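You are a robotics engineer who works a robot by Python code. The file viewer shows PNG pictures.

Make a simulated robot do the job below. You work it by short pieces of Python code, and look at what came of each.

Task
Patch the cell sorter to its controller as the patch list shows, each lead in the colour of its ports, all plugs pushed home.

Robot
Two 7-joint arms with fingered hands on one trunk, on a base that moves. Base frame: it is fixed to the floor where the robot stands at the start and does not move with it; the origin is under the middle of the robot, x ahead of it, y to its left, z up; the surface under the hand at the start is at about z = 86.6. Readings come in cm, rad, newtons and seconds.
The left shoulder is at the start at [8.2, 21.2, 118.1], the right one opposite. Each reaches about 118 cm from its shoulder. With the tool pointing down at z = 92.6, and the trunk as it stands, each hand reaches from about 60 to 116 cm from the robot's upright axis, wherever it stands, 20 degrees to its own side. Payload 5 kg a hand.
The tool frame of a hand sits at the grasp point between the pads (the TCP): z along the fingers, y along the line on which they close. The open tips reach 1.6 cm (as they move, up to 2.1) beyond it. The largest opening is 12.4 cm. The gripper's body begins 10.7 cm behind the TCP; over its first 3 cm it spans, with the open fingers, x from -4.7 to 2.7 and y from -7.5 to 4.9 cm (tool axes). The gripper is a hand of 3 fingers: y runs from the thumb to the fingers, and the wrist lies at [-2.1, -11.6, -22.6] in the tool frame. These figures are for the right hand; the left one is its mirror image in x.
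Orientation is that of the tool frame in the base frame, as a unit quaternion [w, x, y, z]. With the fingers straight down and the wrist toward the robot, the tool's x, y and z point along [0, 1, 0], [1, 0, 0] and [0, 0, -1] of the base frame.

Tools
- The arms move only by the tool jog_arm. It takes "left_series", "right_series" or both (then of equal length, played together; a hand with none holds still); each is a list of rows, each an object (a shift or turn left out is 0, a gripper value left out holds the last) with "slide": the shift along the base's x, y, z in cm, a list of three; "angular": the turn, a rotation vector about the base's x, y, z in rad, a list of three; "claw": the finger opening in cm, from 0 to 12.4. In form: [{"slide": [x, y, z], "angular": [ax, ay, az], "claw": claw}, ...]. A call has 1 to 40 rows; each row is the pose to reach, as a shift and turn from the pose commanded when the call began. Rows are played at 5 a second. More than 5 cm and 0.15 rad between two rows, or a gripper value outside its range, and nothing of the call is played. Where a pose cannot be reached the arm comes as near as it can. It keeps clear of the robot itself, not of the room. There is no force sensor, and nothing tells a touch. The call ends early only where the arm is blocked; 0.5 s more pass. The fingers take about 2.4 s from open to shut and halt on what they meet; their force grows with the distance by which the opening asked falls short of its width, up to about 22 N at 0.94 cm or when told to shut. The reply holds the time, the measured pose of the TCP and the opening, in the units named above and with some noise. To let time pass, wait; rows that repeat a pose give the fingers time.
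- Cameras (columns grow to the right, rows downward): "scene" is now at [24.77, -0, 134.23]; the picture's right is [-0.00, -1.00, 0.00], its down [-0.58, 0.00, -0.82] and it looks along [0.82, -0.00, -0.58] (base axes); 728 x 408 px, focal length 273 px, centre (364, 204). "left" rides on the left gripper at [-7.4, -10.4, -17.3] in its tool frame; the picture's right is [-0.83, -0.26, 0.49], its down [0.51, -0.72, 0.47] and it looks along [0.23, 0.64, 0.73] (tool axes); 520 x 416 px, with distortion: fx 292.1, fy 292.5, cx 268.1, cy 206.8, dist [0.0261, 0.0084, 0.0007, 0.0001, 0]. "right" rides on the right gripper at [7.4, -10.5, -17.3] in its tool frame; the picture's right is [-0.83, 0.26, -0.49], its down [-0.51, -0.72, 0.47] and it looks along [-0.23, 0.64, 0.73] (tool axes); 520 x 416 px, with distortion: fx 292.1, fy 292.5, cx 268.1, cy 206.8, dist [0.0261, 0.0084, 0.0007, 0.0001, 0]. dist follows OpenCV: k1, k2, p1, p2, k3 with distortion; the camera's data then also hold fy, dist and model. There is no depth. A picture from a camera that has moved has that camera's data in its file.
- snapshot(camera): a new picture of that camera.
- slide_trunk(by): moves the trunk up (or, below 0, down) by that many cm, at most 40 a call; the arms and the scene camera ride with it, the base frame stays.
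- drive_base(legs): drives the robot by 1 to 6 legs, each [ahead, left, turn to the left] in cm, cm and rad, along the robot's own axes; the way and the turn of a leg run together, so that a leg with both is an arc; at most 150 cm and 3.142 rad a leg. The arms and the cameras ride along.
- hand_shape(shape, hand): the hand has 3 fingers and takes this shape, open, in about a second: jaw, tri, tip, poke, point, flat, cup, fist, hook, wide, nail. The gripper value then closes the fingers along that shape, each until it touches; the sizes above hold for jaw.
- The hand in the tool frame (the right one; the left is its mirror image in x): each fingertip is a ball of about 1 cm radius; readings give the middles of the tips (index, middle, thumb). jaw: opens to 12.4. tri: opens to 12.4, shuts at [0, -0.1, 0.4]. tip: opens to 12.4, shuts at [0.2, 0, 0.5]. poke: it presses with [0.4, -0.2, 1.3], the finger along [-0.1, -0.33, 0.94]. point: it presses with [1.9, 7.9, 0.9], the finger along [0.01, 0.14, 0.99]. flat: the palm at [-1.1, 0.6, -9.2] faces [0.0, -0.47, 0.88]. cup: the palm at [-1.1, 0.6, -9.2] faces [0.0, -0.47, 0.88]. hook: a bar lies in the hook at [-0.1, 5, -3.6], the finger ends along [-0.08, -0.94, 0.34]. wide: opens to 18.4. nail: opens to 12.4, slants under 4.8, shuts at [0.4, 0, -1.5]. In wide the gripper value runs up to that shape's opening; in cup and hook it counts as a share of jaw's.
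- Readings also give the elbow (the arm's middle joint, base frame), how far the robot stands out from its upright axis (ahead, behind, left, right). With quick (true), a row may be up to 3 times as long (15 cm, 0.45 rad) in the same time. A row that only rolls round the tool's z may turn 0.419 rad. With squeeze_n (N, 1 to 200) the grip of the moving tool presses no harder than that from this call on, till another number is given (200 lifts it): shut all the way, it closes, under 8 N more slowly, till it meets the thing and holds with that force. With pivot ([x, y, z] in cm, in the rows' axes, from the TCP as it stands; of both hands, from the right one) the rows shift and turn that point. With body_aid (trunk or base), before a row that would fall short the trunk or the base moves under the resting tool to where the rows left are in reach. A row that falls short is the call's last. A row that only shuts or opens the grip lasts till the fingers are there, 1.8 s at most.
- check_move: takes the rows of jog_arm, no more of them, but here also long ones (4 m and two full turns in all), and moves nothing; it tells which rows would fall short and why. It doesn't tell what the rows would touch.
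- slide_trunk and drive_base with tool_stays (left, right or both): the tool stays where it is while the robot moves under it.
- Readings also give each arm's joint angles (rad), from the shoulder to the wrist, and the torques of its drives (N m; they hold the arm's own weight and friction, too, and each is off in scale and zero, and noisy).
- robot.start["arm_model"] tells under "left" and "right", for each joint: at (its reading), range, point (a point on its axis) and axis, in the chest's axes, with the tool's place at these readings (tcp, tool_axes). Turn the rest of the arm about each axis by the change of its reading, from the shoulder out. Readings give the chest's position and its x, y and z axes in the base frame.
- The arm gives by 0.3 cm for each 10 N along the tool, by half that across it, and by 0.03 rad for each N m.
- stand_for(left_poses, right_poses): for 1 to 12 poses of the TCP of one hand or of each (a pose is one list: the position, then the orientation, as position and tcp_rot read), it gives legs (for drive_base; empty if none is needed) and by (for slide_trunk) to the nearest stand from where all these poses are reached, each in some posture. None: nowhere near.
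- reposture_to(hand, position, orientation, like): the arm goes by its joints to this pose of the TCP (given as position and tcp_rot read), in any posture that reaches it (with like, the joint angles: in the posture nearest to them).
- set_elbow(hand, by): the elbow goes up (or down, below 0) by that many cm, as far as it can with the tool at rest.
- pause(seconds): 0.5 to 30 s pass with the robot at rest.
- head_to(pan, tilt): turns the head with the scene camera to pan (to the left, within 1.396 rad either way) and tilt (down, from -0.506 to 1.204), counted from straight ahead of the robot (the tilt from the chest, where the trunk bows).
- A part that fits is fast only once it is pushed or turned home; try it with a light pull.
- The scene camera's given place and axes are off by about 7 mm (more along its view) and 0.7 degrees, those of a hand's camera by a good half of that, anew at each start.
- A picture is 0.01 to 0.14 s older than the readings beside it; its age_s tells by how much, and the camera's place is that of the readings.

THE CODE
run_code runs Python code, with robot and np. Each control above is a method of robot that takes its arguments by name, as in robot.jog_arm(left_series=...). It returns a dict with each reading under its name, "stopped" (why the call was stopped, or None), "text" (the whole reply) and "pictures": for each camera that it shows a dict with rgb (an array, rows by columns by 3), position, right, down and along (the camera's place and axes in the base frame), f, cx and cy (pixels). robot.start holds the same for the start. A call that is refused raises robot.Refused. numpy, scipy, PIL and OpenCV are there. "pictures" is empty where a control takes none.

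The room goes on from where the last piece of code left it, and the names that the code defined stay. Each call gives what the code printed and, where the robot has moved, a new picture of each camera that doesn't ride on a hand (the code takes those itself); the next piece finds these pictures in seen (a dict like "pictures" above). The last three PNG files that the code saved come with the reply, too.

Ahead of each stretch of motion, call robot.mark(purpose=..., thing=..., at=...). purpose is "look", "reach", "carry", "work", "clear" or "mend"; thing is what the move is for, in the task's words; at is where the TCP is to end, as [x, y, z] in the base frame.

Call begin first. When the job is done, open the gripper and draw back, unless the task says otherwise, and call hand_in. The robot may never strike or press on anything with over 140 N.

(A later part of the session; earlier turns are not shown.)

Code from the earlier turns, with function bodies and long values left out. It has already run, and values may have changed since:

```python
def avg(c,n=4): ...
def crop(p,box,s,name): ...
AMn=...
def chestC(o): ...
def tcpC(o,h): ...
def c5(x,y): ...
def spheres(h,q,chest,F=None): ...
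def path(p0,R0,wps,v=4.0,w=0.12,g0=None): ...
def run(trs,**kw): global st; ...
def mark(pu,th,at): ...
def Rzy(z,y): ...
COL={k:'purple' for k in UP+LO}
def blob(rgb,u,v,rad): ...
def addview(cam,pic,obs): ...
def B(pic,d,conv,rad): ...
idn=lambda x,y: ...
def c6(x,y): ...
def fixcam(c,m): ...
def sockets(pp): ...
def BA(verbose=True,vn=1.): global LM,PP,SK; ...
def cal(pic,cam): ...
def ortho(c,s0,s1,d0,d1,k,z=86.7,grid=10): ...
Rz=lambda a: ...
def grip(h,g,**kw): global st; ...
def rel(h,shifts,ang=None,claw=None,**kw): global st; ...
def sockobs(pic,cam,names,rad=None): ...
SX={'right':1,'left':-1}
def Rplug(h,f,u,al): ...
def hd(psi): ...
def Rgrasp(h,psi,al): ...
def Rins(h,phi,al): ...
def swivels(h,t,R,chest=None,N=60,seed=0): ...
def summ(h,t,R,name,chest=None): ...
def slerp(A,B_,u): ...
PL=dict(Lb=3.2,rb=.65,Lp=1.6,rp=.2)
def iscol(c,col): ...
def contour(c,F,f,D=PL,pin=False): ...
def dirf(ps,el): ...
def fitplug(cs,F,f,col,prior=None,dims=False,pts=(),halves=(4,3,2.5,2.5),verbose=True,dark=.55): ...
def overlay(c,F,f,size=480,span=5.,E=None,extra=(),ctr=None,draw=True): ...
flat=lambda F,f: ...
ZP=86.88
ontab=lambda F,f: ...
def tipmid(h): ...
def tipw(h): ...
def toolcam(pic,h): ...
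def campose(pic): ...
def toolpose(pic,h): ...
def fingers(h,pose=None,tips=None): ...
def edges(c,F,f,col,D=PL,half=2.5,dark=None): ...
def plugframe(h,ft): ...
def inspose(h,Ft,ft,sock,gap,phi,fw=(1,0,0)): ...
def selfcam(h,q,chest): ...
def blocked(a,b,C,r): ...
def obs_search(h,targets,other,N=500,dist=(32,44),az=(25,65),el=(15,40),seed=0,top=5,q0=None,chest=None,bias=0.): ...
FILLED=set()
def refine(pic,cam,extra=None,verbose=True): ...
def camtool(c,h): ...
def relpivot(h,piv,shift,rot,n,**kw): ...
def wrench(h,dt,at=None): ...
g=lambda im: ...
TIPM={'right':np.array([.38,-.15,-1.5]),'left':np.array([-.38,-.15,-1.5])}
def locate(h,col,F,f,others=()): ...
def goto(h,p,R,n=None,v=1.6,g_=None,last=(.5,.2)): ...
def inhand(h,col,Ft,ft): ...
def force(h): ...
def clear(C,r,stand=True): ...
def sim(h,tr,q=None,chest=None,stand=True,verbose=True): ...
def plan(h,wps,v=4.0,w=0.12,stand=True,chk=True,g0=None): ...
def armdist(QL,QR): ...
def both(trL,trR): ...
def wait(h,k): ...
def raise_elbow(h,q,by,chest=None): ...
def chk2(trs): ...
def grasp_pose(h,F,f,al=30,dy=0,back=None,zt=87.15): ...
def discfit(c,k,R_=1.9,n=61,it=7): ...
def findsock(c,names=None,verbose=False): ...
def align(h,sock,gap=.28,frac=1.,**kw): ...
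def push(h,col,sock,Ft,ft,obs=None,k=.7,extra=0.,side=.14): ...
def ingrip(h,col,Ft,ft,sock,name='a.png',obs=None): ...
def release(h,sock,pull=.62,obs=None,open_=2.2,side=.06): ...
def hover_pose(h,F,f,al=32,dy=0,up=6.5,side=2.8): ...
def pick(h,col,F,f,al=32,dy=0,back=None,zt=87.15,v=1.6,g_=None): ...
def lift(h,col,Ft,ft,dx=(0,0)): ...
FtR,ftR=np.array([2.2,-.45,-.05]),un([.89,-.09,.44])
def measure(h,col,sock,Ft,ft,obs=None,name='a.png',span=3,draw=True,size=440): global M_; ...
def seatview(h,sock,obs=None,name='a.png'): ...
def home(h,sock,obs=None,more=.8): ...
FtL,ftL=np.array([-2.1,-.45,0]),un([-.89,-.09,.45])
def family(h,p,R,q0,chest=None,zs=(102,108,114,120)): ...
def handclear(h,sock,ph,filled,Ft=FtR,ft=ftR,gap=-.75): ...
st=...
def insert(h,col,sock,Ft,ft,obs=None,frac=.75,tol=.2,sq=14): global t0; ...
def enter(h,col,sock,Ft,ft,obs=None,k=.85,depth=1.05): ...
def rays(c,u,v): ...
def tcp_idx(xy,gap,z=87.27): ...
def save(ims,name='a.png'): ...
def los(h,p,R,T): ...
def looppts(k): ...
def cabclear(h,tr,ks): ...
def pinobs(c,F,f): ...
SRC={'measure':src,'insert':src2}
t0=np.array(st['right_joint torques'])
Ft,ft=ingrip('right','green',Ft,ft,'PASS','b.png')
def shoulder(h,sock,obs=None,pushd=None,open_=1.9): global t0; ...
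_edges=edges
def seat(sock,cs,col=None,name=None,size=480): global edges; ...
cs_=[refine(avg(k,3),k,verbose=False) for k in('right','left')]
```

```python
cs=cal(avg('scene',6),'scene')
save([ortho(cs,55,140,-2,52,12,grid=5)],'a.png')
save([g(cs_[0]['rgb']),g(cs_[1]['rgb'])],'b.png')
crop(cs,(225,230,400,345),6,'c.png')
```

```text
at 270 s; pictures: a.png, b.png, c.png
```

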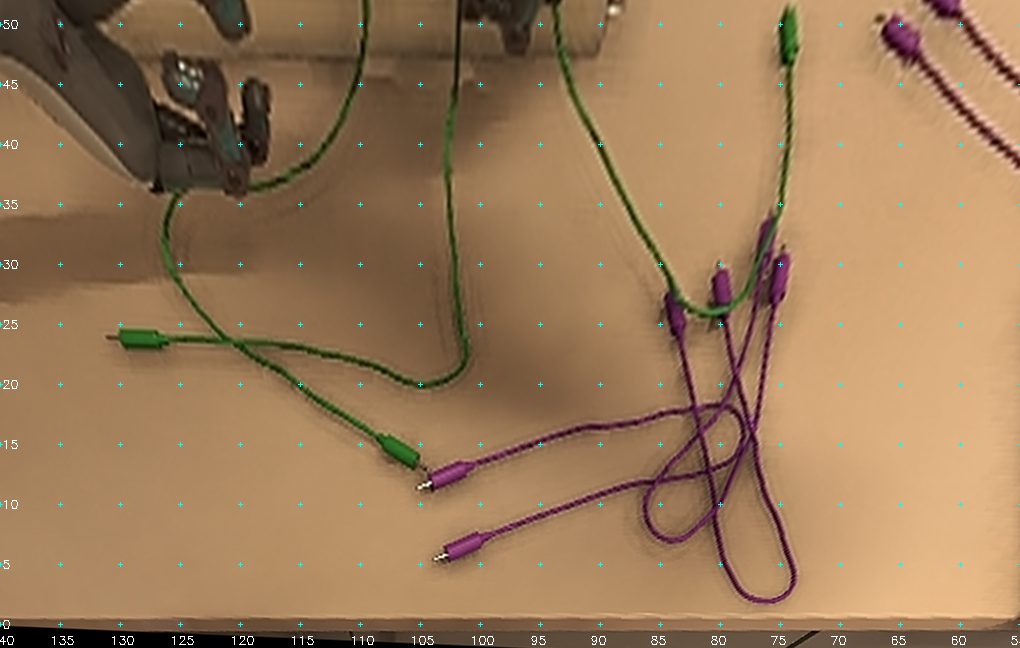

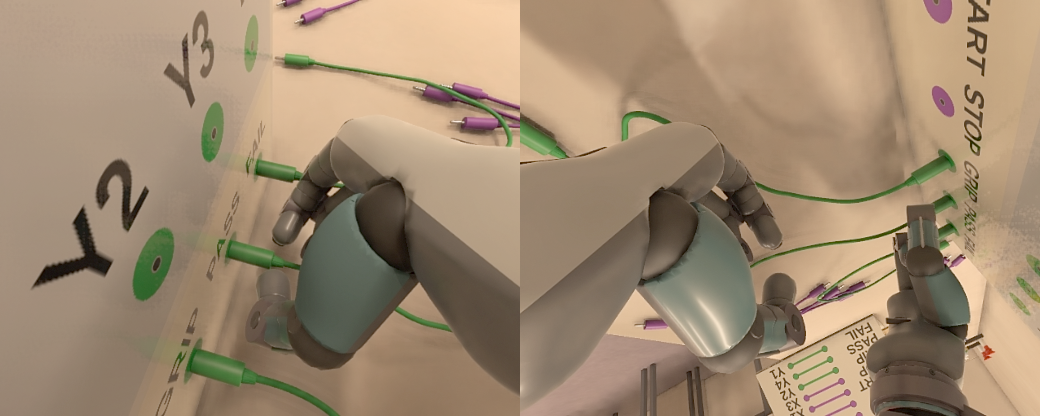

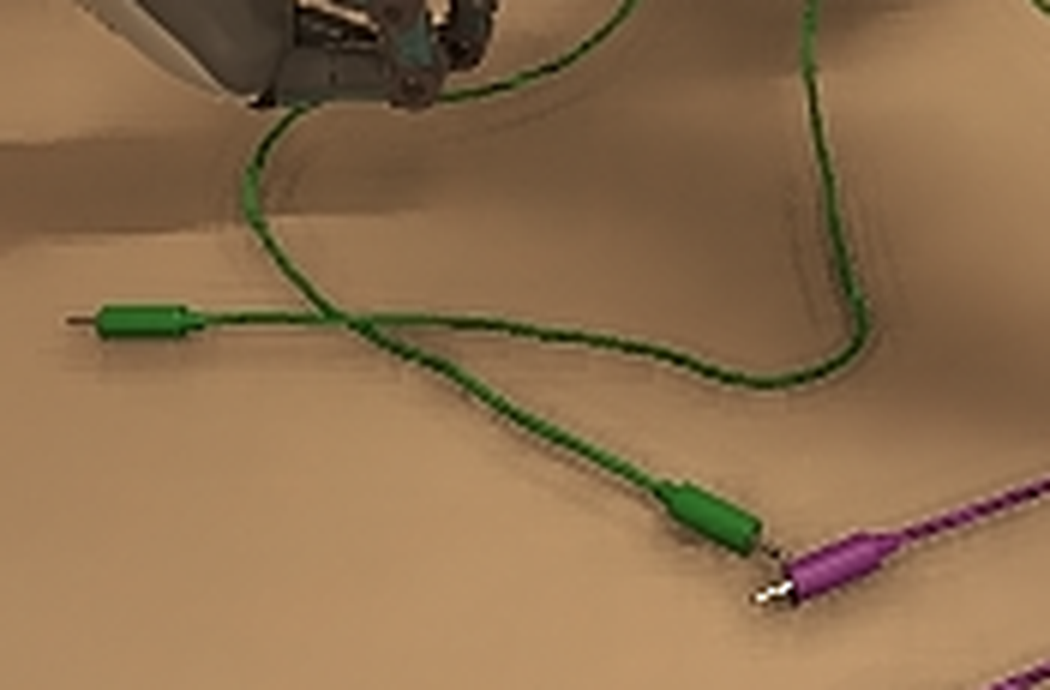

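```python
base=set(FILLED);print(base)
PH=(35,45,55,65,75,85)
def tab(h,k,fil):
    a=(FtR,ftR) if h=='right' else (FtL,ftL)
    print(h,k,sorted(fil-base),' | '.join(handclear(h,k,ph,fil,*a) for ph in PH))
tab('right','Y4',base)
tab('right','Y4',base|{'Y1','Y2'})
tab('left','Y2',base|{'Y4'})
tab('left','Y2',base|{'Y4','Y1'})
tab('right','Y1',base|{'Y4'})
tab('right','Y1',base|{'Y4','Y2'})
tab('left','Y1',base|{'Y4','Y2'})
for ph in (55,65,75,85):
    p,R=inspose('left',FtL,ftL,SK['Y2'],-.5,ph)
    print(ph,family('left',p,R,np.array(st['left_joint angles']),zs=(100,106,112,118,124)))
for ph in (35,55,75):
    p,R=inspose('right',FtR,ftR,SK['Y4'],-.5,ph)
    print(ph,family('right',p,R,np.array(st['right_joint angles']),zs=(106,112,118,124)))
print(AMn['left']['rng'].T)
```

```text
{'24V', 'FAIL', 'COM', '0V', 'FEED', 'GRIP', 'PASS'}
right Y4 [] 35: 8.8 iDIP / cable 9.4 iDIP | 45: 8.0 iDIP / cable 8.6 iDIP | 55: 7.2 iDIP / cable 7.8 iDIP | 65: 6.4 iDIP / cable 7.0 iDIP | 75: 5.7 iDIP / cable 6.2 iDIP | 85: 5.0 iDIP / cable 5.5 iDIP
right Y4 ['Y1', 'Y2'] 35: 7.6 tIP / cable 8.3 tIP | 45: 8.0 iDIP / cable 8.6 iDIP | 55: 7.2 iDIP / cable 7.8 iDIP | 65: 6.4 iDIP / cable 7.0 iDIP | 75: 5.7 iDIP / cable 6.2 iDIP | 85: 5.0 iDIP / cable 5.5 iDIP
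left Y2 ['Y4'] 35: 7.7 tIP / cable 8.3 iDIP | 45: 6.9 iDIP / cable 7.5 iDIP | 55: 6.1 iDIP / cable 6.7 iDIP | 65: 5.4 iDIP / cable 6.0 iDIP | 75: 4.8 iDIP / cable 5.4 iDIP | 85: 4.3 iDIP / cable 4.9 iPIP
left Y2 ['Y1', 'Y4'] 35: -0.4 iDIP / cable -0.4 mPIP | 45: -0.4 iPIP / cable -0.5 iPIP | 55: -0.1 iPIP / cable -0.3 iPIP | 65: 0.7 iPIP / cable 0.6 iPIP | 75: 1.7 iPIP / cable 0.1 mMCP | 85: 2.2 iMCP / cable -0.3 mMCP
right Y1 ['Y4'] 35: 7.7 iDIP / cable 8.3 iDIP | 45: 6.9 iDIP / cable 7.5 iDIP | 55: 6.2 iDIP / cable 6.7 iDIP | 65: 5.4 iDIP / cable 6.0 iDIP | 75: 4.8 iDIP / cable 5.4 iDIP | 85: 4.3 iDIP / cable 4.9 iDIP
right Y1 ['Y2', 'Y4'] 35: -0.3 iDIP / cable -0.4 mPIP | 45: -0.4 iPIP / cable -0.5 iPIP | 55: -0.1 iPIP / cable -0.3 iPIP | 65: 0.7 iPIP / cable 0.5 iPIP | 75: 1.7 iPIP / cable 0.1 mMCP | 85: 2.2 iMCP / cable -0.4 mMCP
left Y1 ['Y2', 'Y4'] 35: 3.1 tIP / cable 3.9 tIP | 45: 3.9 tIP / cable 4.6 tIP | 55: 4.6 tIP / cable 5.3 tIP | 65: 5.3 tIP / cable 6.0 tIP | 75: 5.9 tIP / cable 6.3 mDIP | 85: 6.1 iDIP / cable 6.2 mDIP
55 z100 q5 0.91 q6 -1.80 q7 2.76 | z106 q5 1.12 q6 -1.63 q7 2.87 | z112 q5 1.28 q6 -1.47 q7 2.93 | z118 q5 1.42 q6 -1.33 q7 2.96 | z124 q5 1.56 q6 -1.18 q7 2.98
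65 z100 q5 1.07 q6 -1.62 q7 2.82 | z106 q5 1.25 q6 -1.45 q7 2.89 | z112 q5 1.40 q6 -1.29 q7 2.93 | z118 q5 1.54 q6 -1.14 q7 2.95 | z124 q5 1.68 q6 -1.00 q7 2.94
75 z100 q5 1.23 q6 -1.43 q7 2.84 | z106 q5 1.39 q6 -1.26 q7 2.89 | z112 q5 1.53 q6 -1.10 q7 2.91 | z118 q5 1.67 q6 -0.95 q7 2.91 | z124 q5 1.83 q6 -0.81 q7 2.87
85 z100 q5 1.38 q6 -1.24 q7 2.84 | z106 q5 1.54 q6 -1.06 q7 2.86 | z112 q5 1.68 q6 -0.91 q7 2.85 | z118 q5 1.85 q6 -0.77 q7 2.81 | z124 q5 2.05 q6 -0.63 q7 2.73
35 z106 q5 -2.27 q6 1.90 q7 -0.51 | z112 q5 -2.08 q6 1.76 q7 -0.41 | z118 q5 -1.90 q6 1.62 q7 -0.34 | z124 q5 -1.75 q6 1.47 q7 -0.31
55 z106 q5 -1.98 q6 1.63 q7 -0.42 | z112 q5 -1.81 q6 1.47 q7 -0.37 | z118 q5 -1.66 q6 1.32 q7 -0.35 | z124 q5 -1.51 q6 1.17 q7 -0.34
75 z106 q5 -1.67 q6 1.30 q7 -0.43 | z112 q5 -1.51 q6 1.14 q7 -0.43 | z118 q5 -1.35 q6 0.99 q7 -0.45 | z124 q5 -1.16 q6 0.85 q7 -0.51
[[-1.15 -0.4  -2.57  0.03 -2.86 -2.01 -3.  ]
 [ 2.97  2.57  2.57  2.51  2.86  2.01  3.  ]]
at 270 s; pictures: none, as the robot has not moved
```

```python
PH=(-10,0,10,20,30)
tab('right','STOP',base|{'Y4'})
tab('right','STOP',base|{'Y4','Y2'})
tab('right','STOP',base|{'Y4','Y2','Y1'})
PH=(0,10,20,30,45,55)
tab('right','START',base|{'Y4','Y2','Y1'})
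tab('right','START',base|{'Y4','Y2','Y1','STOP'})
tab('right','JIG',base|{'Y4','Y2','Y1','STOP','START'})
tab('right','RAMP',base|{'Y4','Y2','Y1','STOP','START','JIG'})
tab('right','RAMP',base|{'Y4','Y2','Y1','STOP','X3'})
tab('right','JIG',base|{'Y4','Y2','Y1','STOP','X2','RAMP'})
tab('right','START',base|{'Y4','Y2','Y1','JIG','X2','RAMP','X3'})
```

```text
right STOP ['Y4'] -10: 2.6 iDIP / cable 3.1 iDIP | 0: 1.9 iDIP / cable 2.3 iDIP | 10: 1.2 iDIP / cable 1.7 iDIP | 20: 0.8 iDIP / cable 1.2 mPIP | 30: 0.5 iPIP / cable 0.6 iPIP
right STOP ['Y2', 'Y4'] -10: 2.6 iDIP / cable 3.1 iDIP | 0: 1.9 iDIP / cable 2.3 iDIP | 10: 1.2 iDIP / cable 1.7 iDIP | 20: 0.8 iDIP / cable 1.2 mPIP | 30: 0.5 iPIP / cable 0.6 iPIP
right STOP ['Y1', 'Y2', 'Y4'] -10: 1.8 iMCP / cable 1.1 mMCP | 0: 0.7 iMCP / cable -0.2 iMCP | 10: 0.6 iMCP / cable -0.8 iMCP | 20: 0.8 iDIP / cable -0.9 palm2 | 30: 0.5 iPIP / cable -2.4 palm2
right START ['Y1', 'Y2', 'Y4'] 0: 6.9 iMCP / cable 6.6 iMCP | 10: 5.6 iMCP / cable 5.2 iMCP | 20: 4.6 iMCP / cable 4.1 iMCP | 30: 4.2 iMCP / cable 3.4 iMCP | 45: 4.2 palm2 / cable 2.3 palm2 | 55: 3.8 palm2 / cable 1.3 palm2
right START ['STOP', 'Y1', 'Y2', 'Y4'] 0: 1.9 iDIP / cable 2.3 iDIP | 10: 1.2 iDIP / cable 1.7 iDIP | 20: 0.8 iDIP / cable 1.2 mPIP | 30: 0.5 iPIP / cable 0.6 iPIP | 45: -0.8 iPIP / cable -1.0 iPIP | 55: -0.3 iPIP / cable -0.5 iPIP
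right JIG ['START', 'STOP', 'Y1', 'Y2', 'Y4'] 0: 1.9 iDIP / cable 2.3 iDIP | 10: 1.2 iDIP / cable 1.7 iDIP | 20: 0.8 iDIP / cable 1.2 mPIP | 30: 0.5 iPIP / cable 0.6 iPIP | 45: -0.8 iPIP / cable -1.0 iPIP | 55: -0.3 iPIP / cable -0.5 iPIP
right RAMP ['JIG', 'START', 'STOP', 'Y1', 'Y2', 'Y4'] 0: 1.2 tIP / cable 0.9 palm1 | 10: 1.2 iDIP / cable 1.7 iDIP | 20: 0.8 iDIP / cable 1.2 mPIP | 30: 0.5 iPIP / cable 0.6 iPIP | 45: -0.8 iPIP / cable -1.0 iPIP | 55: -0.3 iPIP / cable -0.5 iPIP
right RAMP ['STOP', 'X3', 'Y1', 'Y2', 'Y4'] 0: 1.2 tIP / cable 0.9 palm1 | 10: 1.9 tIP / cable 2.2 iMCP | 20: 2.2 iMCP / cable 1.3 iMCP | 30: 2.4 iMCP / cable 1.2 iMCP | 45: 2.2 palm2 / cable -0.8 palm2 | 55: 2.1 palm1 / cable -1.5 palm2
right JIG ['RAMP', 'STOP', 'X2', 'Y1', 'Y2', 'Y4'] 0: 0.5 thbase / cable -1.1 thbase | 10: 0.2 thbase / cable -1.4 thbase | 20: 0.8 thbase / cable -0.1 thbase | 30: 2.1 thbase / cable 1.5 thbase | 45: 3.6 tMCP / cable 3.4 tMCP | 55: 4.2 iMCP / cable 4.1 iMCP
right START ['JIG', 'RAMP', 'X2', 'X3', 'Y1', 'Y2', 'Y4'] 0: 0.6 thbase / cable -1.0 thbase | 10: 0.8 thbase / cable -0.3 thbase | 20: 1.8 thbase / cable 1.2 thbase | 30: 3.2 tMCP / cable 2.8 thbase | 45: 4.2 palm2 / cable 2.3 palm2 | 55: 3.8 palm2 / cable 1.3 palm2
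at 270 s; pictures: none, as the robot has not moved
```

```python
F,f=fitplug([cs],np.array([23.8,130.,ZP]),hd(89),'green',prior=ontab,halves=(4,3,2.5))
hov,Rr=hover_pose('right',F,f)
p_,R_=tcpC(st,'right')
trR=plan('right',[(p_-4.5*R_[:,2],R_,2.4),(np.array([30.,108,98]),slerp(R_,Rr,.35),2.4),(hov+[0,-6,2],Rr,2.4),(hov,Rr,2.4)],chk=False)
pl_,Rl_=tcpC(st,'left')
WL=(np.array([22.,146,107]),slerp(Rl_,Rzy([.18,-.85,-.49],np.cross([.18,-.85,-.49],[-.98,-.15,-.09])),.8))
trL=plan('left',[(pl_+[-4,10,5],slerp(Rl_,WL[1],.3)),WL],v=4.5,chk=False)
both(trL,trR);cabclear('left',trL,['24V','0V','FEED','COM']);chk2({'left':trL,'right':trR})
```

```text
F [ 23.58 129.64  86.88] psi 88.4 el 0.0 sd [0.05 0.03 0.02] [1.49 0.57] n [34] off [-0.04] rms 0.19 
right rows 16 err 0.000 lim 0.31 q [ 2.16  0.31 -1.79  1.99 -2.45  1.05 -0.97] elbow [  8.  71. 120.] {'panel': (3.3, 0, 'tIP'), 'plugs': (1.8, 0, 'iDIP')}
left rows 9 err 0.000 lim 0.49 q [ 1.48  1.42 -0.68  1.78  1.95 -1.52  2.09] elbow [-25. 173. 115.] {'table': (5.8, 0, 'iPIP')}
arms (8.6, 0, 'tIP', 'w1')
cables left (np.float64(7.7), 0, 'w2', array([ 38.  , 145.69, 100.  ]))
check: every row is in reach
left
at 270 s; pictures: scene
```

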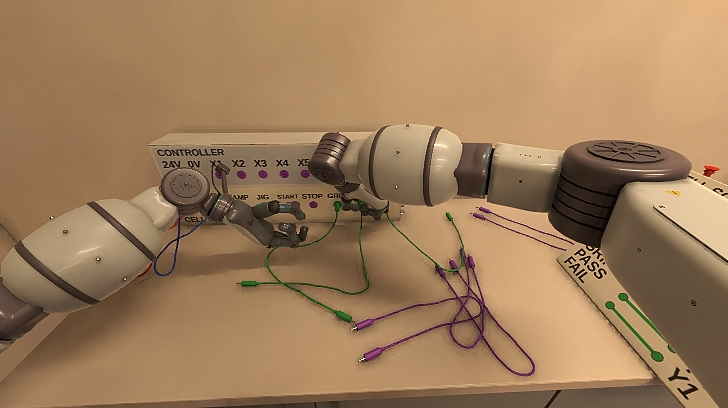

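```python
WL=(np.array([24.,143,106]),WL[1])
trL=plan('left',[(pl_+[-4,10,5],slerp(Rl_,WL[1],.3)),WL],v=4.5,chk=False)
pG,RG=grasp_pose('right',F,f,al=32)
both(trL,trR+path(hov,Rr,[(pG,RG)],2,.1,g0=2.4))
mark('reach','green lead plug (for Y4)',pG)
run({'left':trL,'right':trR})
F,f,i0=locate('right','green',F,f,others=('left',))
cl=cal(avg('left'),'left'); cr=cal(avg('right'),'right')
save([g(i0),g(overlay(cl,F,f,span=8))],'a.png')
save([g(cr['rgb']),g(cl['rgb'])],'b.png')
```

```text
left rows 9 err 0.000 lim 0.49 q [ 1.51  1.35 -0.7   1.78  1.9  -1.52  2.14] elbow [-22. 172. 113.] {'table': (5.8, 0, 'iPIP')}
arms (8.6, 0, 'tIP', 'w1')
left miss [-0.24  0.31 -0.04] rot [-0.17 -0.08 -0.11]
right miss [ 0.02 -0.1  -0.13] rot [-0.04  0.06  0.1 ]
left p [ 23.76 143.31 105.96] z [ 0.15 -0.91 -0.39] x [-0.99 -0.13 -0.08] gap 2.22 q [ 1.51  1.36 -0.71  1.78  1.91 -1.51  2.13] elb [-22.36 172.1  113.06]
right p [ 20.89 127.79  92.05] z [ 0.01  0.53 -0.85] x [0.02 0.85 0.53] gap 2.45 q [ 2.18  0.3  -1.8   1.99 -2.44  1.05 -0.96] elb [  8.64  71.45 120.05]
F [ 23.71 129.62  86.88] psi 88.6 el -0.3 sd [0.02 0.02 0.02] [0.63 0.56] n [19, 32] off [0.41 0.16] rms 1.15
at 273 s; pictures: scene, a.png, b.png
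```

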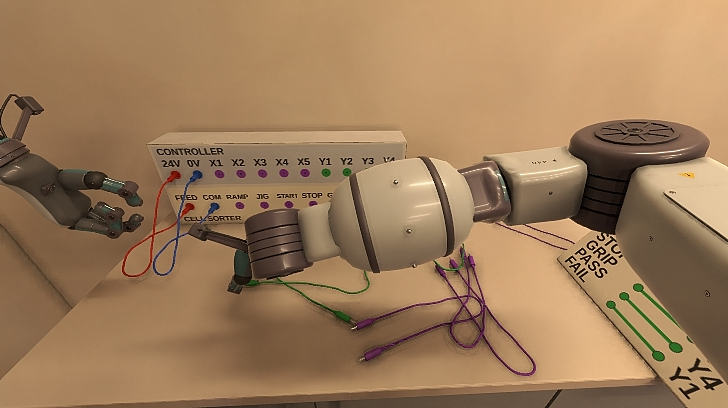

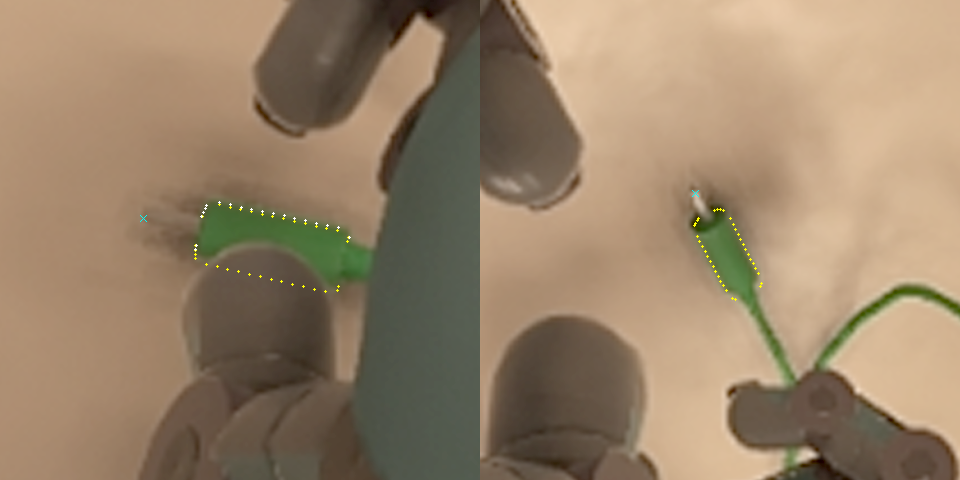

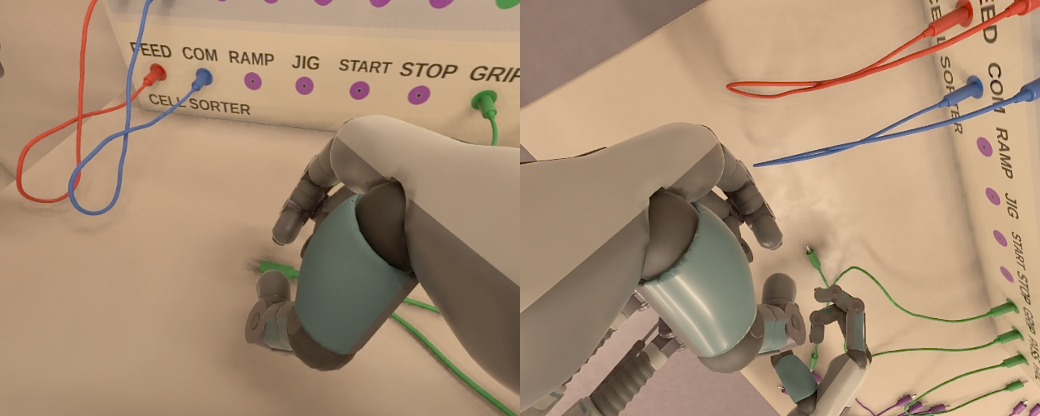

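```python
Ft,ft,i1=pick('right','green',F,f)
pi_,Ri=inspose('right',Ft,ft,SK['Y4'],1.0,55)
mark('carry','green plug to Y4',pi_)
Ft,ft,i2=lift('right','green',Ft,ft)
cl=cal(avg('left'),'left')
save([g(i1),g(i2)],'a.png')
save([g(overlay(cl,F-6*f,f,span=10,draw=False))],'b.png')
pi_,Ri=inspose('right',Ft,ft,SK['Y4'],1.0,55)
p_,R_=tcpC(st,'right')
trR=plan('right',[(np.array([23.,120,97]),slerp(R_,Ri,.3)),(np.array([29.,101,103]),slerp(R_,Ri,.85)),(pi_-[7,0,-.8],Ri),(pi_-[3,0,-.1],Ri),(pi_,Ri)])
Q=sim('right',trR,verbose=False)[0]
oth=[spheres('right',Q[-1],chestC(st))]
out=obs_search('left',[SK['Y4']-[.6,0,0]],oth,N=1500,az=(40,75),el=(5,35),dist=(30,44),top=8)
```

```text
right rows 3 err 0.000 lim 0.33 q [ 2.09  0.29 -1.85  1.89 -2.53  0.97 -0.97] elbow [  9.  72. 116.] {'table': (0.6, 2, 'tIP')}
moved [ 2.78 -0.03 -6.37] asked [ 2.78 -0.03 -6.39] rot [ 0.02 -0.04  0.14] gap 2.45  
tips off [-0.17 -0.04 -0.  ] [[0.52, 2.2, -1.5], [-1.34, -0.44, -5.73], [0.32, -2.24, -1.72]]
gap 0.37 [[0.64, 1.12, -1.4], [-1.33, -0.45, -6.86], [0.29, -1.48, -1.62]] None
F [ 23.34 129.62  86.88] psi 91.1 el -0.2 sd [0.02 0.01 0.02] [0.6  0.59] n [26] off [0.04] rms 0.55 
in tool [ 2.15 -0.47  0.1 ] [ 0.84 -0.05  0.53] back 2.36
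moved [0.   0.13 3.92] asked [0 0 4] rot [-0.13 -0.31 -0.12] gap 0.36  
in hand [ 2.16 -0.48  0.1 ] [ 0.85 -0.06  0.53] back 2.37 n 26 gap 0.36
right rows 18 err 0.000 lim 0.39 q [ 2.07  0.68 -1.41  1.63 -1.79  1.29 -0.2 ] elbow [  1.  55. 117.] {'table': (5.4, 0, 'mDIP'), 'panel': (3.8, 17, 'tIP'), 'stand': (5.8, 14, 'elb')}
  check: every row is in reach
3.78 [ 34.71 101.94 106.97] [ 1.62  0.67 -0.84  1.71  1.71 -1.2   2.6 ] {'az': 74, 'el': 29, 'D': 31, 'cl': np.float64(8.1), 'm': np.float64(0.4), 'sc': np.float64(11.1), 'ad': np.float64(5.3), 'vis': np.float64(3.6), 'ang': np.float64(0.42), 'uv': [[398.0, 209.0]]}
3.81 [ 32.57 104.91 107.83] [ 1.61  0.7  -0.8   1.68  1.79 -1.29  2.15] {'az': 74, 'el': 32, 'D': 33, 'cl': np.float64(8.3), 'm': np.float64(0.72), 'sc': np.float64(12.1), 'ad': np.float64(8.6), 'vis': np.float64(3.4), 'ang': np.float64(0.52), 'uv': [[398.0, 159.0]]}
3.85 [ 32.12 105.36 101.34] [ 1.55  0.72 -0.84  1.73  1.61 -1.22  1.84] {'az': 66, 'el': 29, 'D': 31, 'cl': np.float64(6.9), 'm': np.float64(0.78), 'sc': np.float64(12.3), 'ad': np.float64(9.9), 'vis': np.float64(3.1), 'ang': np.float64(0.72), 'uv': [[427.0, 150.0]]}
3.86 [ 36.05 105.34 102.25] [ 1.53  0.76 -0.87  1.83  1.34 -1.01  2.24] {'az': 65, 'el': 27, 'D': 33, 'cl': np.float64(6.8), 'm': np.float64(0.68), 'sc': np.float64(11.9), 'ad': np.float64(7.9), 'vis': np.float64(3.1), 'ang': np.float64(0.58), 'uv': [[385.0, 234.0]]}
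3.87 [ 35.63 107.33 101.41] [ 1.58  0.77 -0.89  1.85  1.26 -1.14  2.14] {'az': 62, 'el': 30, 'D': 33, 'cl': np.float64(7.7), 'm': np.float64(0.66), 'sc': np.float64(12.1), 'ad': np.float64(9.8), 'vis': np.float64(2.8), 'ang': np.float64(0.64), 'uv': [[416.0, 237.0]]}
3.91 [ 29.96 115.49 104.91] [ 1.51  0.98 -0.79  1.94  1.63 -1.13  2.4 ] {'az': 67, 'el': 22, 'D': 44, 'cl': np.float64(13.1), 'm': np.float64(0.57), 'sc': np.float64(11.7), 'ad': np.float64(19.1), 'vis': np.float64(3.5), 'ang': np.float64(0.34), 'uv': [[433.0, 260.0]]}
3.91 [ 29.55 107.46 109.13] [ 1.61  0.72 -0.77  1.66  1.94 -1.4   2.04] {'az': 74, 'el': 31, 'D': 35, 'cl': np.float64(8.7), 'm': np.float64(0.61), 'sc': np.float64(12.1), 'ad': np.float64(12.3), 'vis': np.float64(3.5), 'ang': np.float64(0.63), 'uv': [[429.0, 117.0]]}
3.91 [ 36.43 103.84 100.93] [ 1.43  0.75 -0.85  1.81  1.45 -0.81  2.33] {'az': 67, 'el': 16, 'D': 32, 'cl': np.float64(4.4), 'm': np.float64(0.67), 'sc': np.float64(11.6), 'ad': np.float64(7.3), 'vis': np.float64(3.8), 'ang': np.float64(0.61), 'uv': [[376.0, 240.0]]}
at 279 s; pictures: scene, a.png, b.png
```

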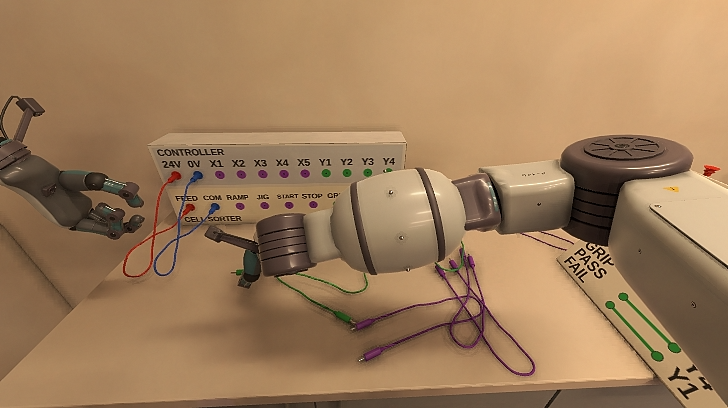

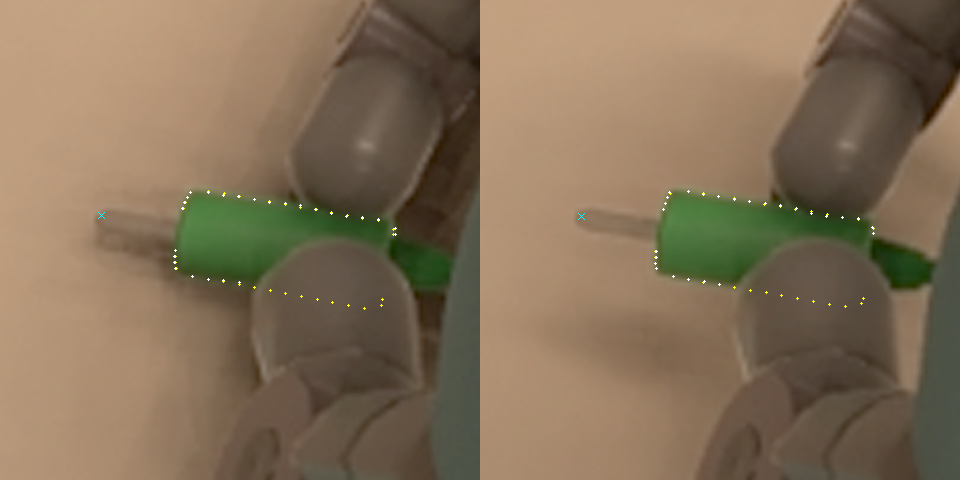

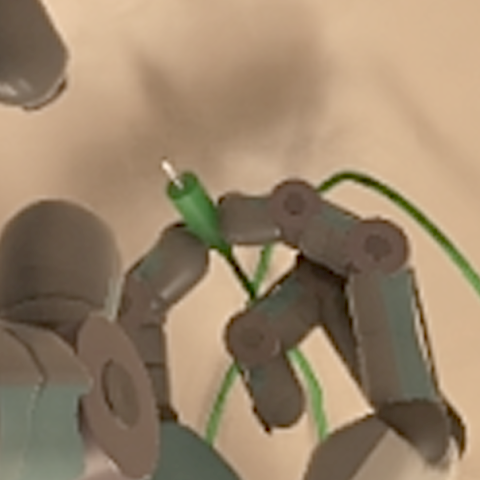

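```python
pi_,Ri=inspose('right',Ft,ft,SK['Y4'],1.0,48)
trR=plan('right',[(np.array([23.,120,97]),slerp(R_,Ri,.3)),(np.array([29.,101,103]),slerp(R_,Ri,.85)),(pi_-[7,0,-.8],Ri),(pi_-[3,0,-.1],Ri),(pi_,Ri)],chk=False)
ob=out[1][1:3]
pl_,Rl_=tcpC(st,'left')
trL=wait('left',6)+plan('left',[(np.array([26.,125,108]),slerp(Rl_,ob[1],.5)),ob],chk=False)
both(trL,trR); cabclear('left',trL,['24V','0V','FEED','COM']); chk2({'left':trL,'right':trR})
ad=armdist(sim('left',trL,verbose=False)[0],sim('right',trR,verbose=False)[0])
if ad[0]>4:
    run({'left':trL,'right':trR},squeeze_n=8)
    Ft,ft,i3=inhand('right','green',Ft,ft)
    Ft,ft=measure('right','green','Y4',Ft,ft)
    save([g(M_['cs'][0]['rgb']),g(M_['cs'][1]['rgb'])],'b.png')
```

```text
right rows 18 err 0.000 lim 0.39 q [ 2.09  0.65 -1.44  1.62 -1.85  1.38 -0.2 ] elbow [  2.  57. 118.] {'table': (5.4, 0, 'mDIP'), 'panel': (3.8, 17, 'tIP')}
left rows 10 err 0.000 lim 0.52 q [ 1.61  0.7  -0.81  1.68  1.8  -1.28  2.15] elbow [ -0. 154. 102.] {}
arms (10.0, 15, 'iDIP', 'tIP')
cables left (np.float64(11.9), 6, 'iDIP', array([ 35.  , 145.69,  96.5 ]))
check: every row is in reach
left 
left miss [ 0.31 -0.13  0.06] rot [ 0.1  -0.27 -0.12]
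right miss [0.16 0.09 0.22] rot [-0.09 -0.01  0.12]
left p [ 32.88 104.79 107.89] z [-0.13 -0.99 -0.03] x [-0.96  0.14 -0.24] gap 2.22 q [ 1.61  0.69 -0.8   1.67  1.79 -1.29  2.14] elb [ -0.18 153.5  101.71]
right p [ 43.79  94.99 101.8 ] z [ 0.53  0.61 -0.59] x [ 0.85 -0.43  0.32] gap 0.35 q [ 2.1   0.64 -1.45  1.62 -1.85  1.38 -0.2 ] elb [  1.75  56.61 117.65]
in hand [ 2.18 -0.52  0.09] [ 0.85 -0.08  0.51] back 2.38 n 26 gap 0.35
socks [2, 3] n [26, 19] pin [5, 6] TIP [-1.04  0.1   0.27] (body only [-1.04  0.08  0.31] ) dir [-0.18  4.04] in tool [ 2.14 -0.5   0.16] [ 0.87 -0.11  0.49] gap 0.35
at 284 s; pictures: scene, a.png, b.png
```

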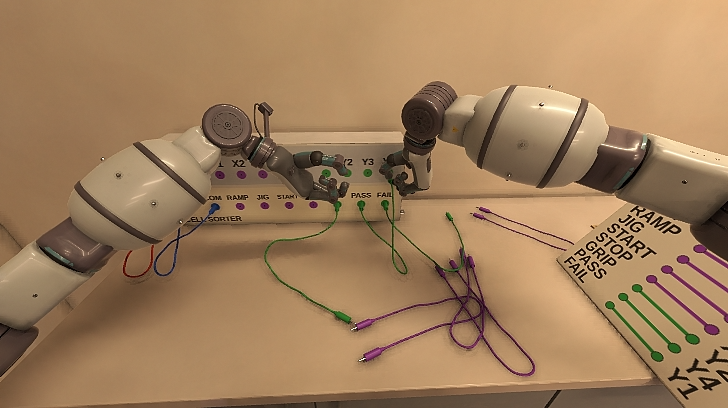

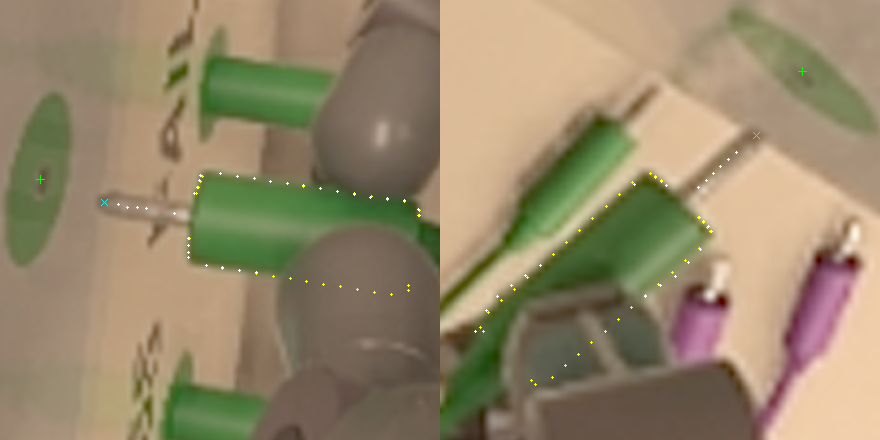

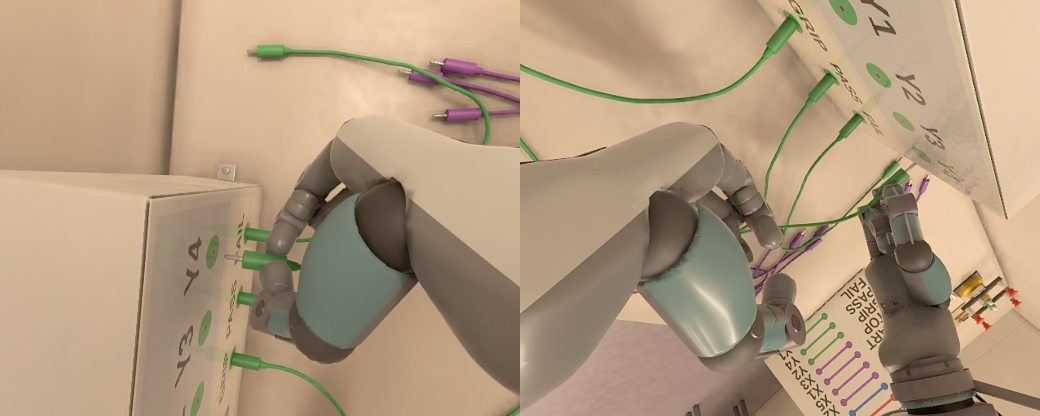

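```python
Ft,ft,ok=insert('right','green','Y4',Ft,ft)
print(ok)
```

```text
moved [ 0.55 -0.15 -0.13] asked [ 0.61 -0.1  -0.11] rot [0.18 2.9  0.05] gap 0.25  
right no sockets
socks [0, 3] n [26, 15] pin [6, 4] TIP [-0.29 -0.08  0.07] (body only [-0.29 -0.08  0.07] ) dir [-0.74  1.68] in tool [ 2.18 -0.53  0.11] [ 0.88 -0.11  0.47] gap 0.25
moved [ 1.09  0.08 -0.03] asked [ 1.34  0.07 -0.06] rot [-0.01 -0.06  0.33] gap 0.34  
force [ 5.49 -0.72 -1.95] j7 0.07
right no sockets
face [-0.71  0.15  0.08] dir [-1.13  4.53] back 2.11 n [26, 13] gap 0.34
gap 2.01 [[0.46, 2.0, -1.4], [-1.3, -0.51, -5.78], [0.39, -2.09, -1.54]] None
right no sockets
regrip shift [-1.53  0.26  0.03]
moved [-1.42  0.06 -0.15] asked [-1.53  0.26  0.03] rot [-0.01 -0.13 -0.13] gap 1.64  
gap 0.26 [[0.68, 1.13, -1.43], [-1.31, -0.54, -6.59], [0.2, -1.41, -1.77]] None
moved [0.73 0.05 0.13] asked [ 1.51 -0.1   0.  ] rot [-0.16 -0.11 -0.19] gap 0.26  
force [17.19  3.25  0.85] j7 0.22
right no sockets
True
at 292 s; pictures: scene, a.png, b.png, c.png
```

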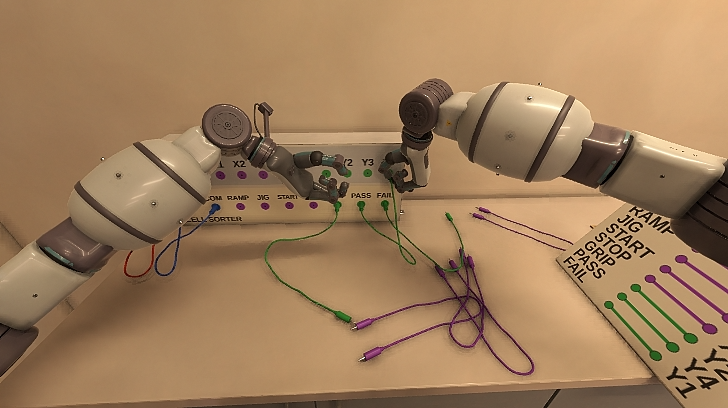

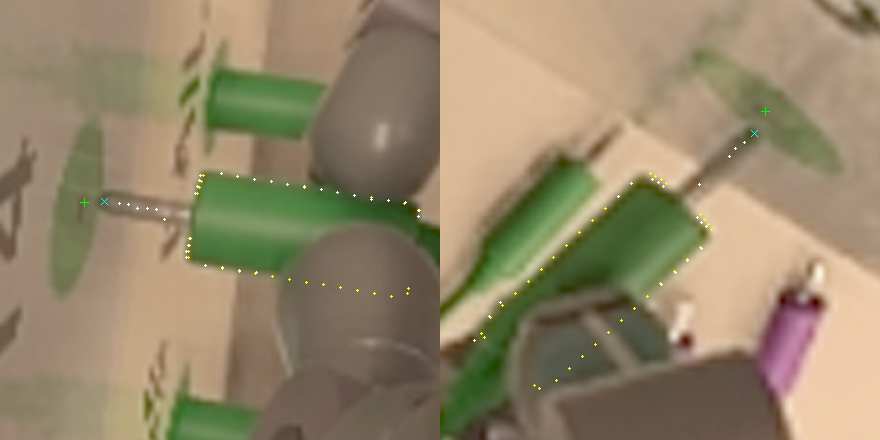

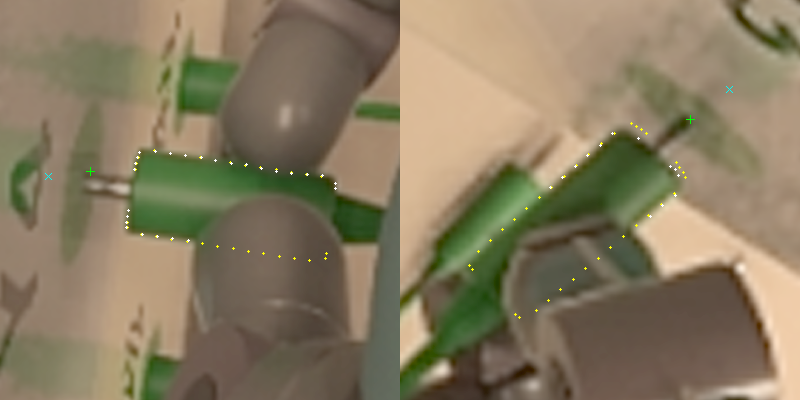

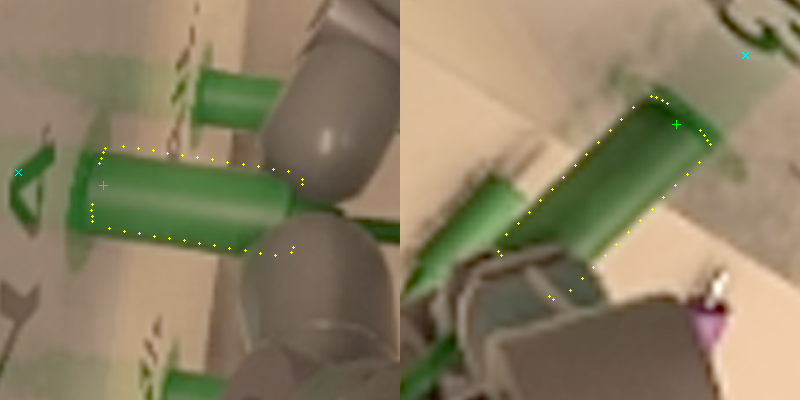

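```python
save(release('right','Y4',pull=.7,side=.06))
cs_=[refine(avg(k,3),k,verbose=False) for k in('left',)]
save(seat('Y4',cs_,size=400),'b.png')
cs=cal(avg('scene',6),'scene')
FA,fA=fitplug([cs],np.array([13.4,105.3,ZP]),hd(-125),'green',prior=ontab,halves=(4,3,2.5))
save([ortho(cs,55,140,-2,52,12,grid=5)],'c.png')
```

```text
moved [-0.06 -0.01 -0.01] asked [-0.7   0.06  0.  ] rot [-0.   -0.05  0.08] gap 0.22  
force [ 1.48  0.68 -0.56] j7 0.01
gap 2.18 [[0.48, 2.12, -1.39], [-1.28, -0.57, -5.85], [0.17, -2.22, -1.61]] None
right no sockets
Y4 gap -0.03 rear edge pts 3
Y4 gap -0.08 rear edge pts 2
F [ 13.18 105.46  86.88] psi -123.5 el -0.0 sd [0.03 0.03 0.02] [1.11 0.57] n [36] off [0.06] rms 0.36
at 294 s; pictures: scene, a.png, b.png, c.png
```

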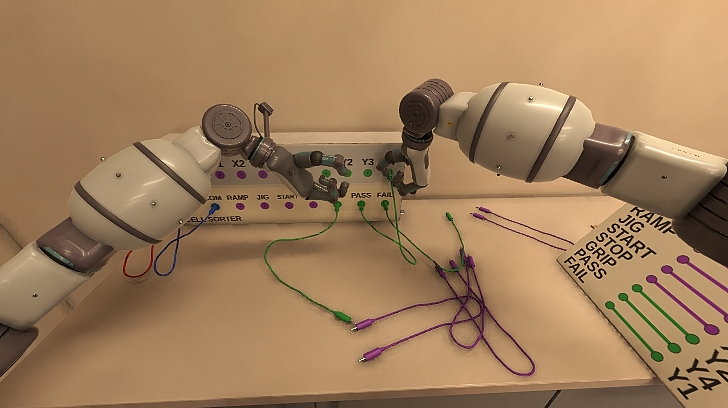

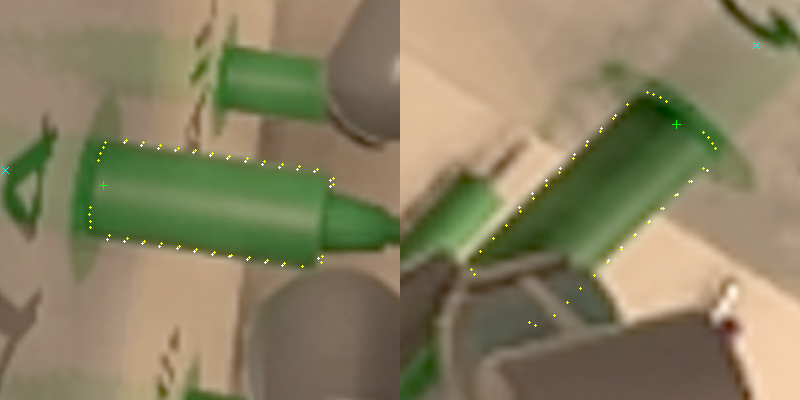

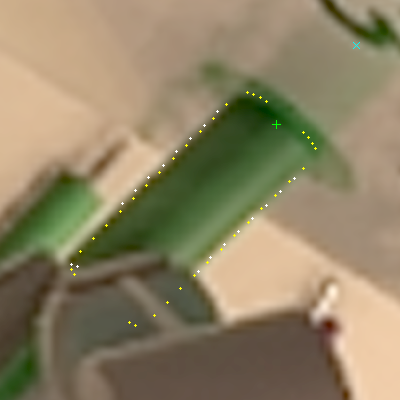

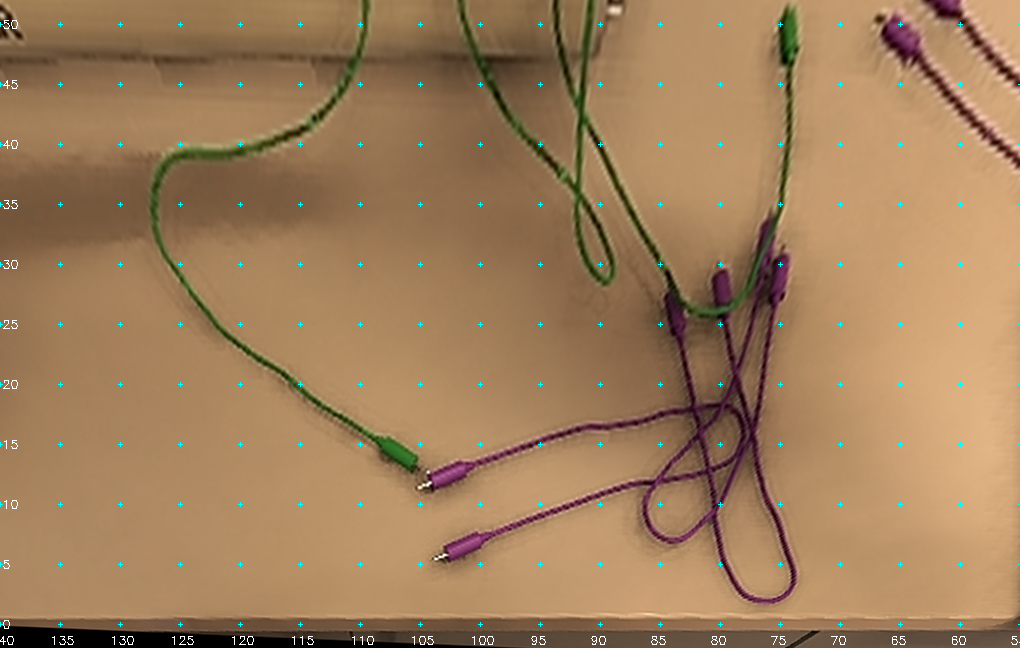

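```python
hov,Rr=hover_pose('left',FA,fA)
pl_,Rl_=tcpC(st,'left')
trL=plan('left',[(np.array([20.,108,102]),slerp(Rl_,Rr,.6),2.4),(hov,Rr,2.4)])
pG,RG=grasp_pose('left',FA,fA,al=32)
Q1=sim('left',trL,verbose=False)[0]
tr2=path(hov,Rr,[(pG,RG),(pG+[0,0,4],RG)],2,.1,g0=2.4)
Q2=sim('left',tr2,q=Q1[-1])[0]
for ph in (55,65,75,85):
    pi_,Ri=inspose('left',FtL,ftL,SK['Y2'],1.0,ph)
    tr3=path(pG+[0,0,4],RG,[(np.array([18.,109,97]),slerp(RG,Ri,.35)),(np.array([29.,108,102]),slerp(RG,Ri,.85)),(pi_-[7,0,-.8],Ri),(pi_-[3,0,-.1],Ri),(pi_+[2,0,0],Ri)],4,.12,g0=0)
    print(ph);Q3=sim('left',tr3,q=Q2[-1])[0]
    if ph==75: qL=Q3[-1]
oth=[spheres('left',qL,chestC(st))]
out=obs_search('right',[SK['Y2']-[.6,0,0]],oth,N=2000,az=(40,78),el=(5,40),dist=(30,46),top=10)
```

```text
left rows 16 err 0.000 lim 0.27 q [ 1.32  0.95 -0.83  2.24  1.33 -1.04  0.71] elbow [-12. 163.  98.] {}
  check: every row is in reach
left rows 8 err 0.000 lim 0.29 q [ 1.32  0.89 -0.86  2.17  1.29 -1.03  0.68] elbow [-11. 161.  97.] {'table': (0.6, 4, 'tIP')}
55
left rows 22 err 0.000 lim 0.05 q [ 1.71  0.41 -0.81  1.51  1.01 -1.72  2.81] elbow [  7. 141. 103.] {'table': (4.7, 15, 'elb'), 'panel': (1.4, 21, 'tIP')}
65
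left rows 22 err 0.000 lim 0.03 q [ 1.69  0.47 -0.82  1.53  1.15 -1.55  2.85] elbow [  6. 144. 102.] {'table': (4.4, 16, 'elb'), 'panel': (1.4, 21, 'tIP'), 'plugs': (5.3, 21, 'iDIP')}
75
left rows 23 err 0.000 lim 0.02 q [ 1.65  0.52 -0.81  1.54  1.26 -1.4   2.85] elbow [  4. 147. 101.] {'table': (2.9, 19, 'elb'), 'panel': (1.4, 22, 'tIP'), 'plugs': (4.7, 22, 'iDIP')}
85
left rows 23 err 0.000 lim 0.02 q [ 1.61  0.56 -0.8   1.55  1.38 -1.25  2.83] elbow [  3. 148. 100.] {'table': (2.6, 19, 'elb'), 'panel': (1.4, 22, 'tIP'), 'plugs': (4.3, 22, 'iDIP')}
2.68 [ 38.49  99.93 109.39] [ 1.94  0.79 -1.22  1.8  -1.65  1.03 -0.13] {'az': 63, 'el': 39, 'D': 32, 'cl': np.float64(3.8), 'm': np.float64(0.71), 'sc': np.float64(9.7), 'ad': np.float64(4.9), 'vis': np.float64(2.7), 'ang': np.float64(0.57), 'uv': [[209.0, 235.0]]}
2.98 [ 31.49 101.27 109.96] [ 2.    0.79 -1.21  1.88 -1.5   1.22  0.06] {'az': 53, 'el': 40, 'D': 34, 'cl': np.float64(4.8), 'm': np.float64(0.63), 'sc': np.float64(8.5), 'ad': np.float64(9.2), 'vis': np.float64(2.4), 'ang': np.float64(0.55), 'uv': [[117.0, 235.0]]}
3.10 [ 33.89 104.84 109.81] [ 1.94  0.75 -1.23  2.   -1.92  1.05  0.52] {'az': 42, 'el': 35, 'D': 33, 'cl': np.float64(5.0), 'm': np.float64(0.51), 'sc': np.float64(6.5), 'ad': np.float64(4.9), 'vis': np.float64(2.3), 'ang': np.float64(0.75), 'uv': [[163.0, 215.0]]}
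3.16 [ 35.9  102.91 109.76] [ 1.91  0.75 -1.18  1.9  -1.71  1.01  0.57] {'az': 52, 'el': 31, 'D': 32, 'cl': np.float64(4.3), 'm': np.float64(0.61), 'sc': np.float64(6.3), 'ad': np.float64(5.0), 'vis': np.float64(2.7), 'ang': np.float64(0.95), 'uv': [[171.0, 241.0]]}
3.16 [ 31.12 105.6  112.  ] [ 1.9   0.77 -1.13  1.88 -1.42  1.05 -0.01] {'az': 52, 'el': 39, 'D': 31, 'cl': np.float64(3.8), 'm': np.float64(0.63), 'sc': np.float64(9.1), 'ad': np.float64(5.8), 'vis': np.float64(2.4), 'ang': np.float64(0.77), 'uv': [[103.0, 159.0]]}
3.20 [ 35.58 102.72 113.04] [ 1.92  0.79 -1.16  1.9  -1.65  0.98  0.22] {'az': 55, 'el': 37, 'D': 34, 'cl': np.float64(3.7), 'm': np.float64(0.62), 'sc': np.float64(8.2), 'ad': np.float64(6.1), 'vis': np.float64(2.5), 'ang': np.float64(0.79), 'uv': [[184.0, 191.0]]}
3.43 [ 38.91 101.9  112.  ] [ 1.89  0.73 -1.09  1.74 -1.42  0.99  0.63] {'az': 61, 'el': 29, 'D': 31, 'cl': np.float64(4.7), 'm': np.float64(0.77), 'sc': np.float64(6.0), 'ad': np.float64(4.3), 'vis': np.float64(3.1), 'ang': np.float64(1.29), 'uv': [[176.0, 232.0]]}
3.44 [ 36.26 101.87 114.59] [ 1.9   0.74 -1.06  1.69 -1.21  1.11  0.23] {'az': 66, 'el': 34, 'D': 32, 'cl': np.float64(4.7), 'm': np.float64(0.82), 'sc': np.float64(7.7), 'ad': np.float64(6.9), 'vis': np.float64(3.0), 'ang': np.float64(1.1), 'uv': [[134.0, 205.0]]}
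3.48 [ 36.71  99.81 116.62] [ 1.9   0.75 -1.04  1.62 -1.12  1.17 -0.15] {'az': 73, 'el': 37, 'D': 34, 'cl': np.float64(4.4), 'm': np.float64(0.83), 'sc': np.float64(9.5), 'ad': np.float64(9.0), 'vis': np.float64(3.0), 'ang': np.float64(0.97), 'uv': [[156.0, 169.0]]}
3.48 [ 39.6   88.74 100.13] [ 1.94  0.76 -1.27  1.38 -1.35  1.19 -2.26] {'az': 70, 'el': 36, 'D': 31, 'cl': np.float64(3.2), 'm': np.float64(0.74), 'sc': np.float64(10.3), 'ad': np.float64(14.0), 'vis': np.float64(3.0), 'ang': np.float64(1.59), 'uv': [[100.0, 149.0]]}
at 294 s; pictures: scene
```

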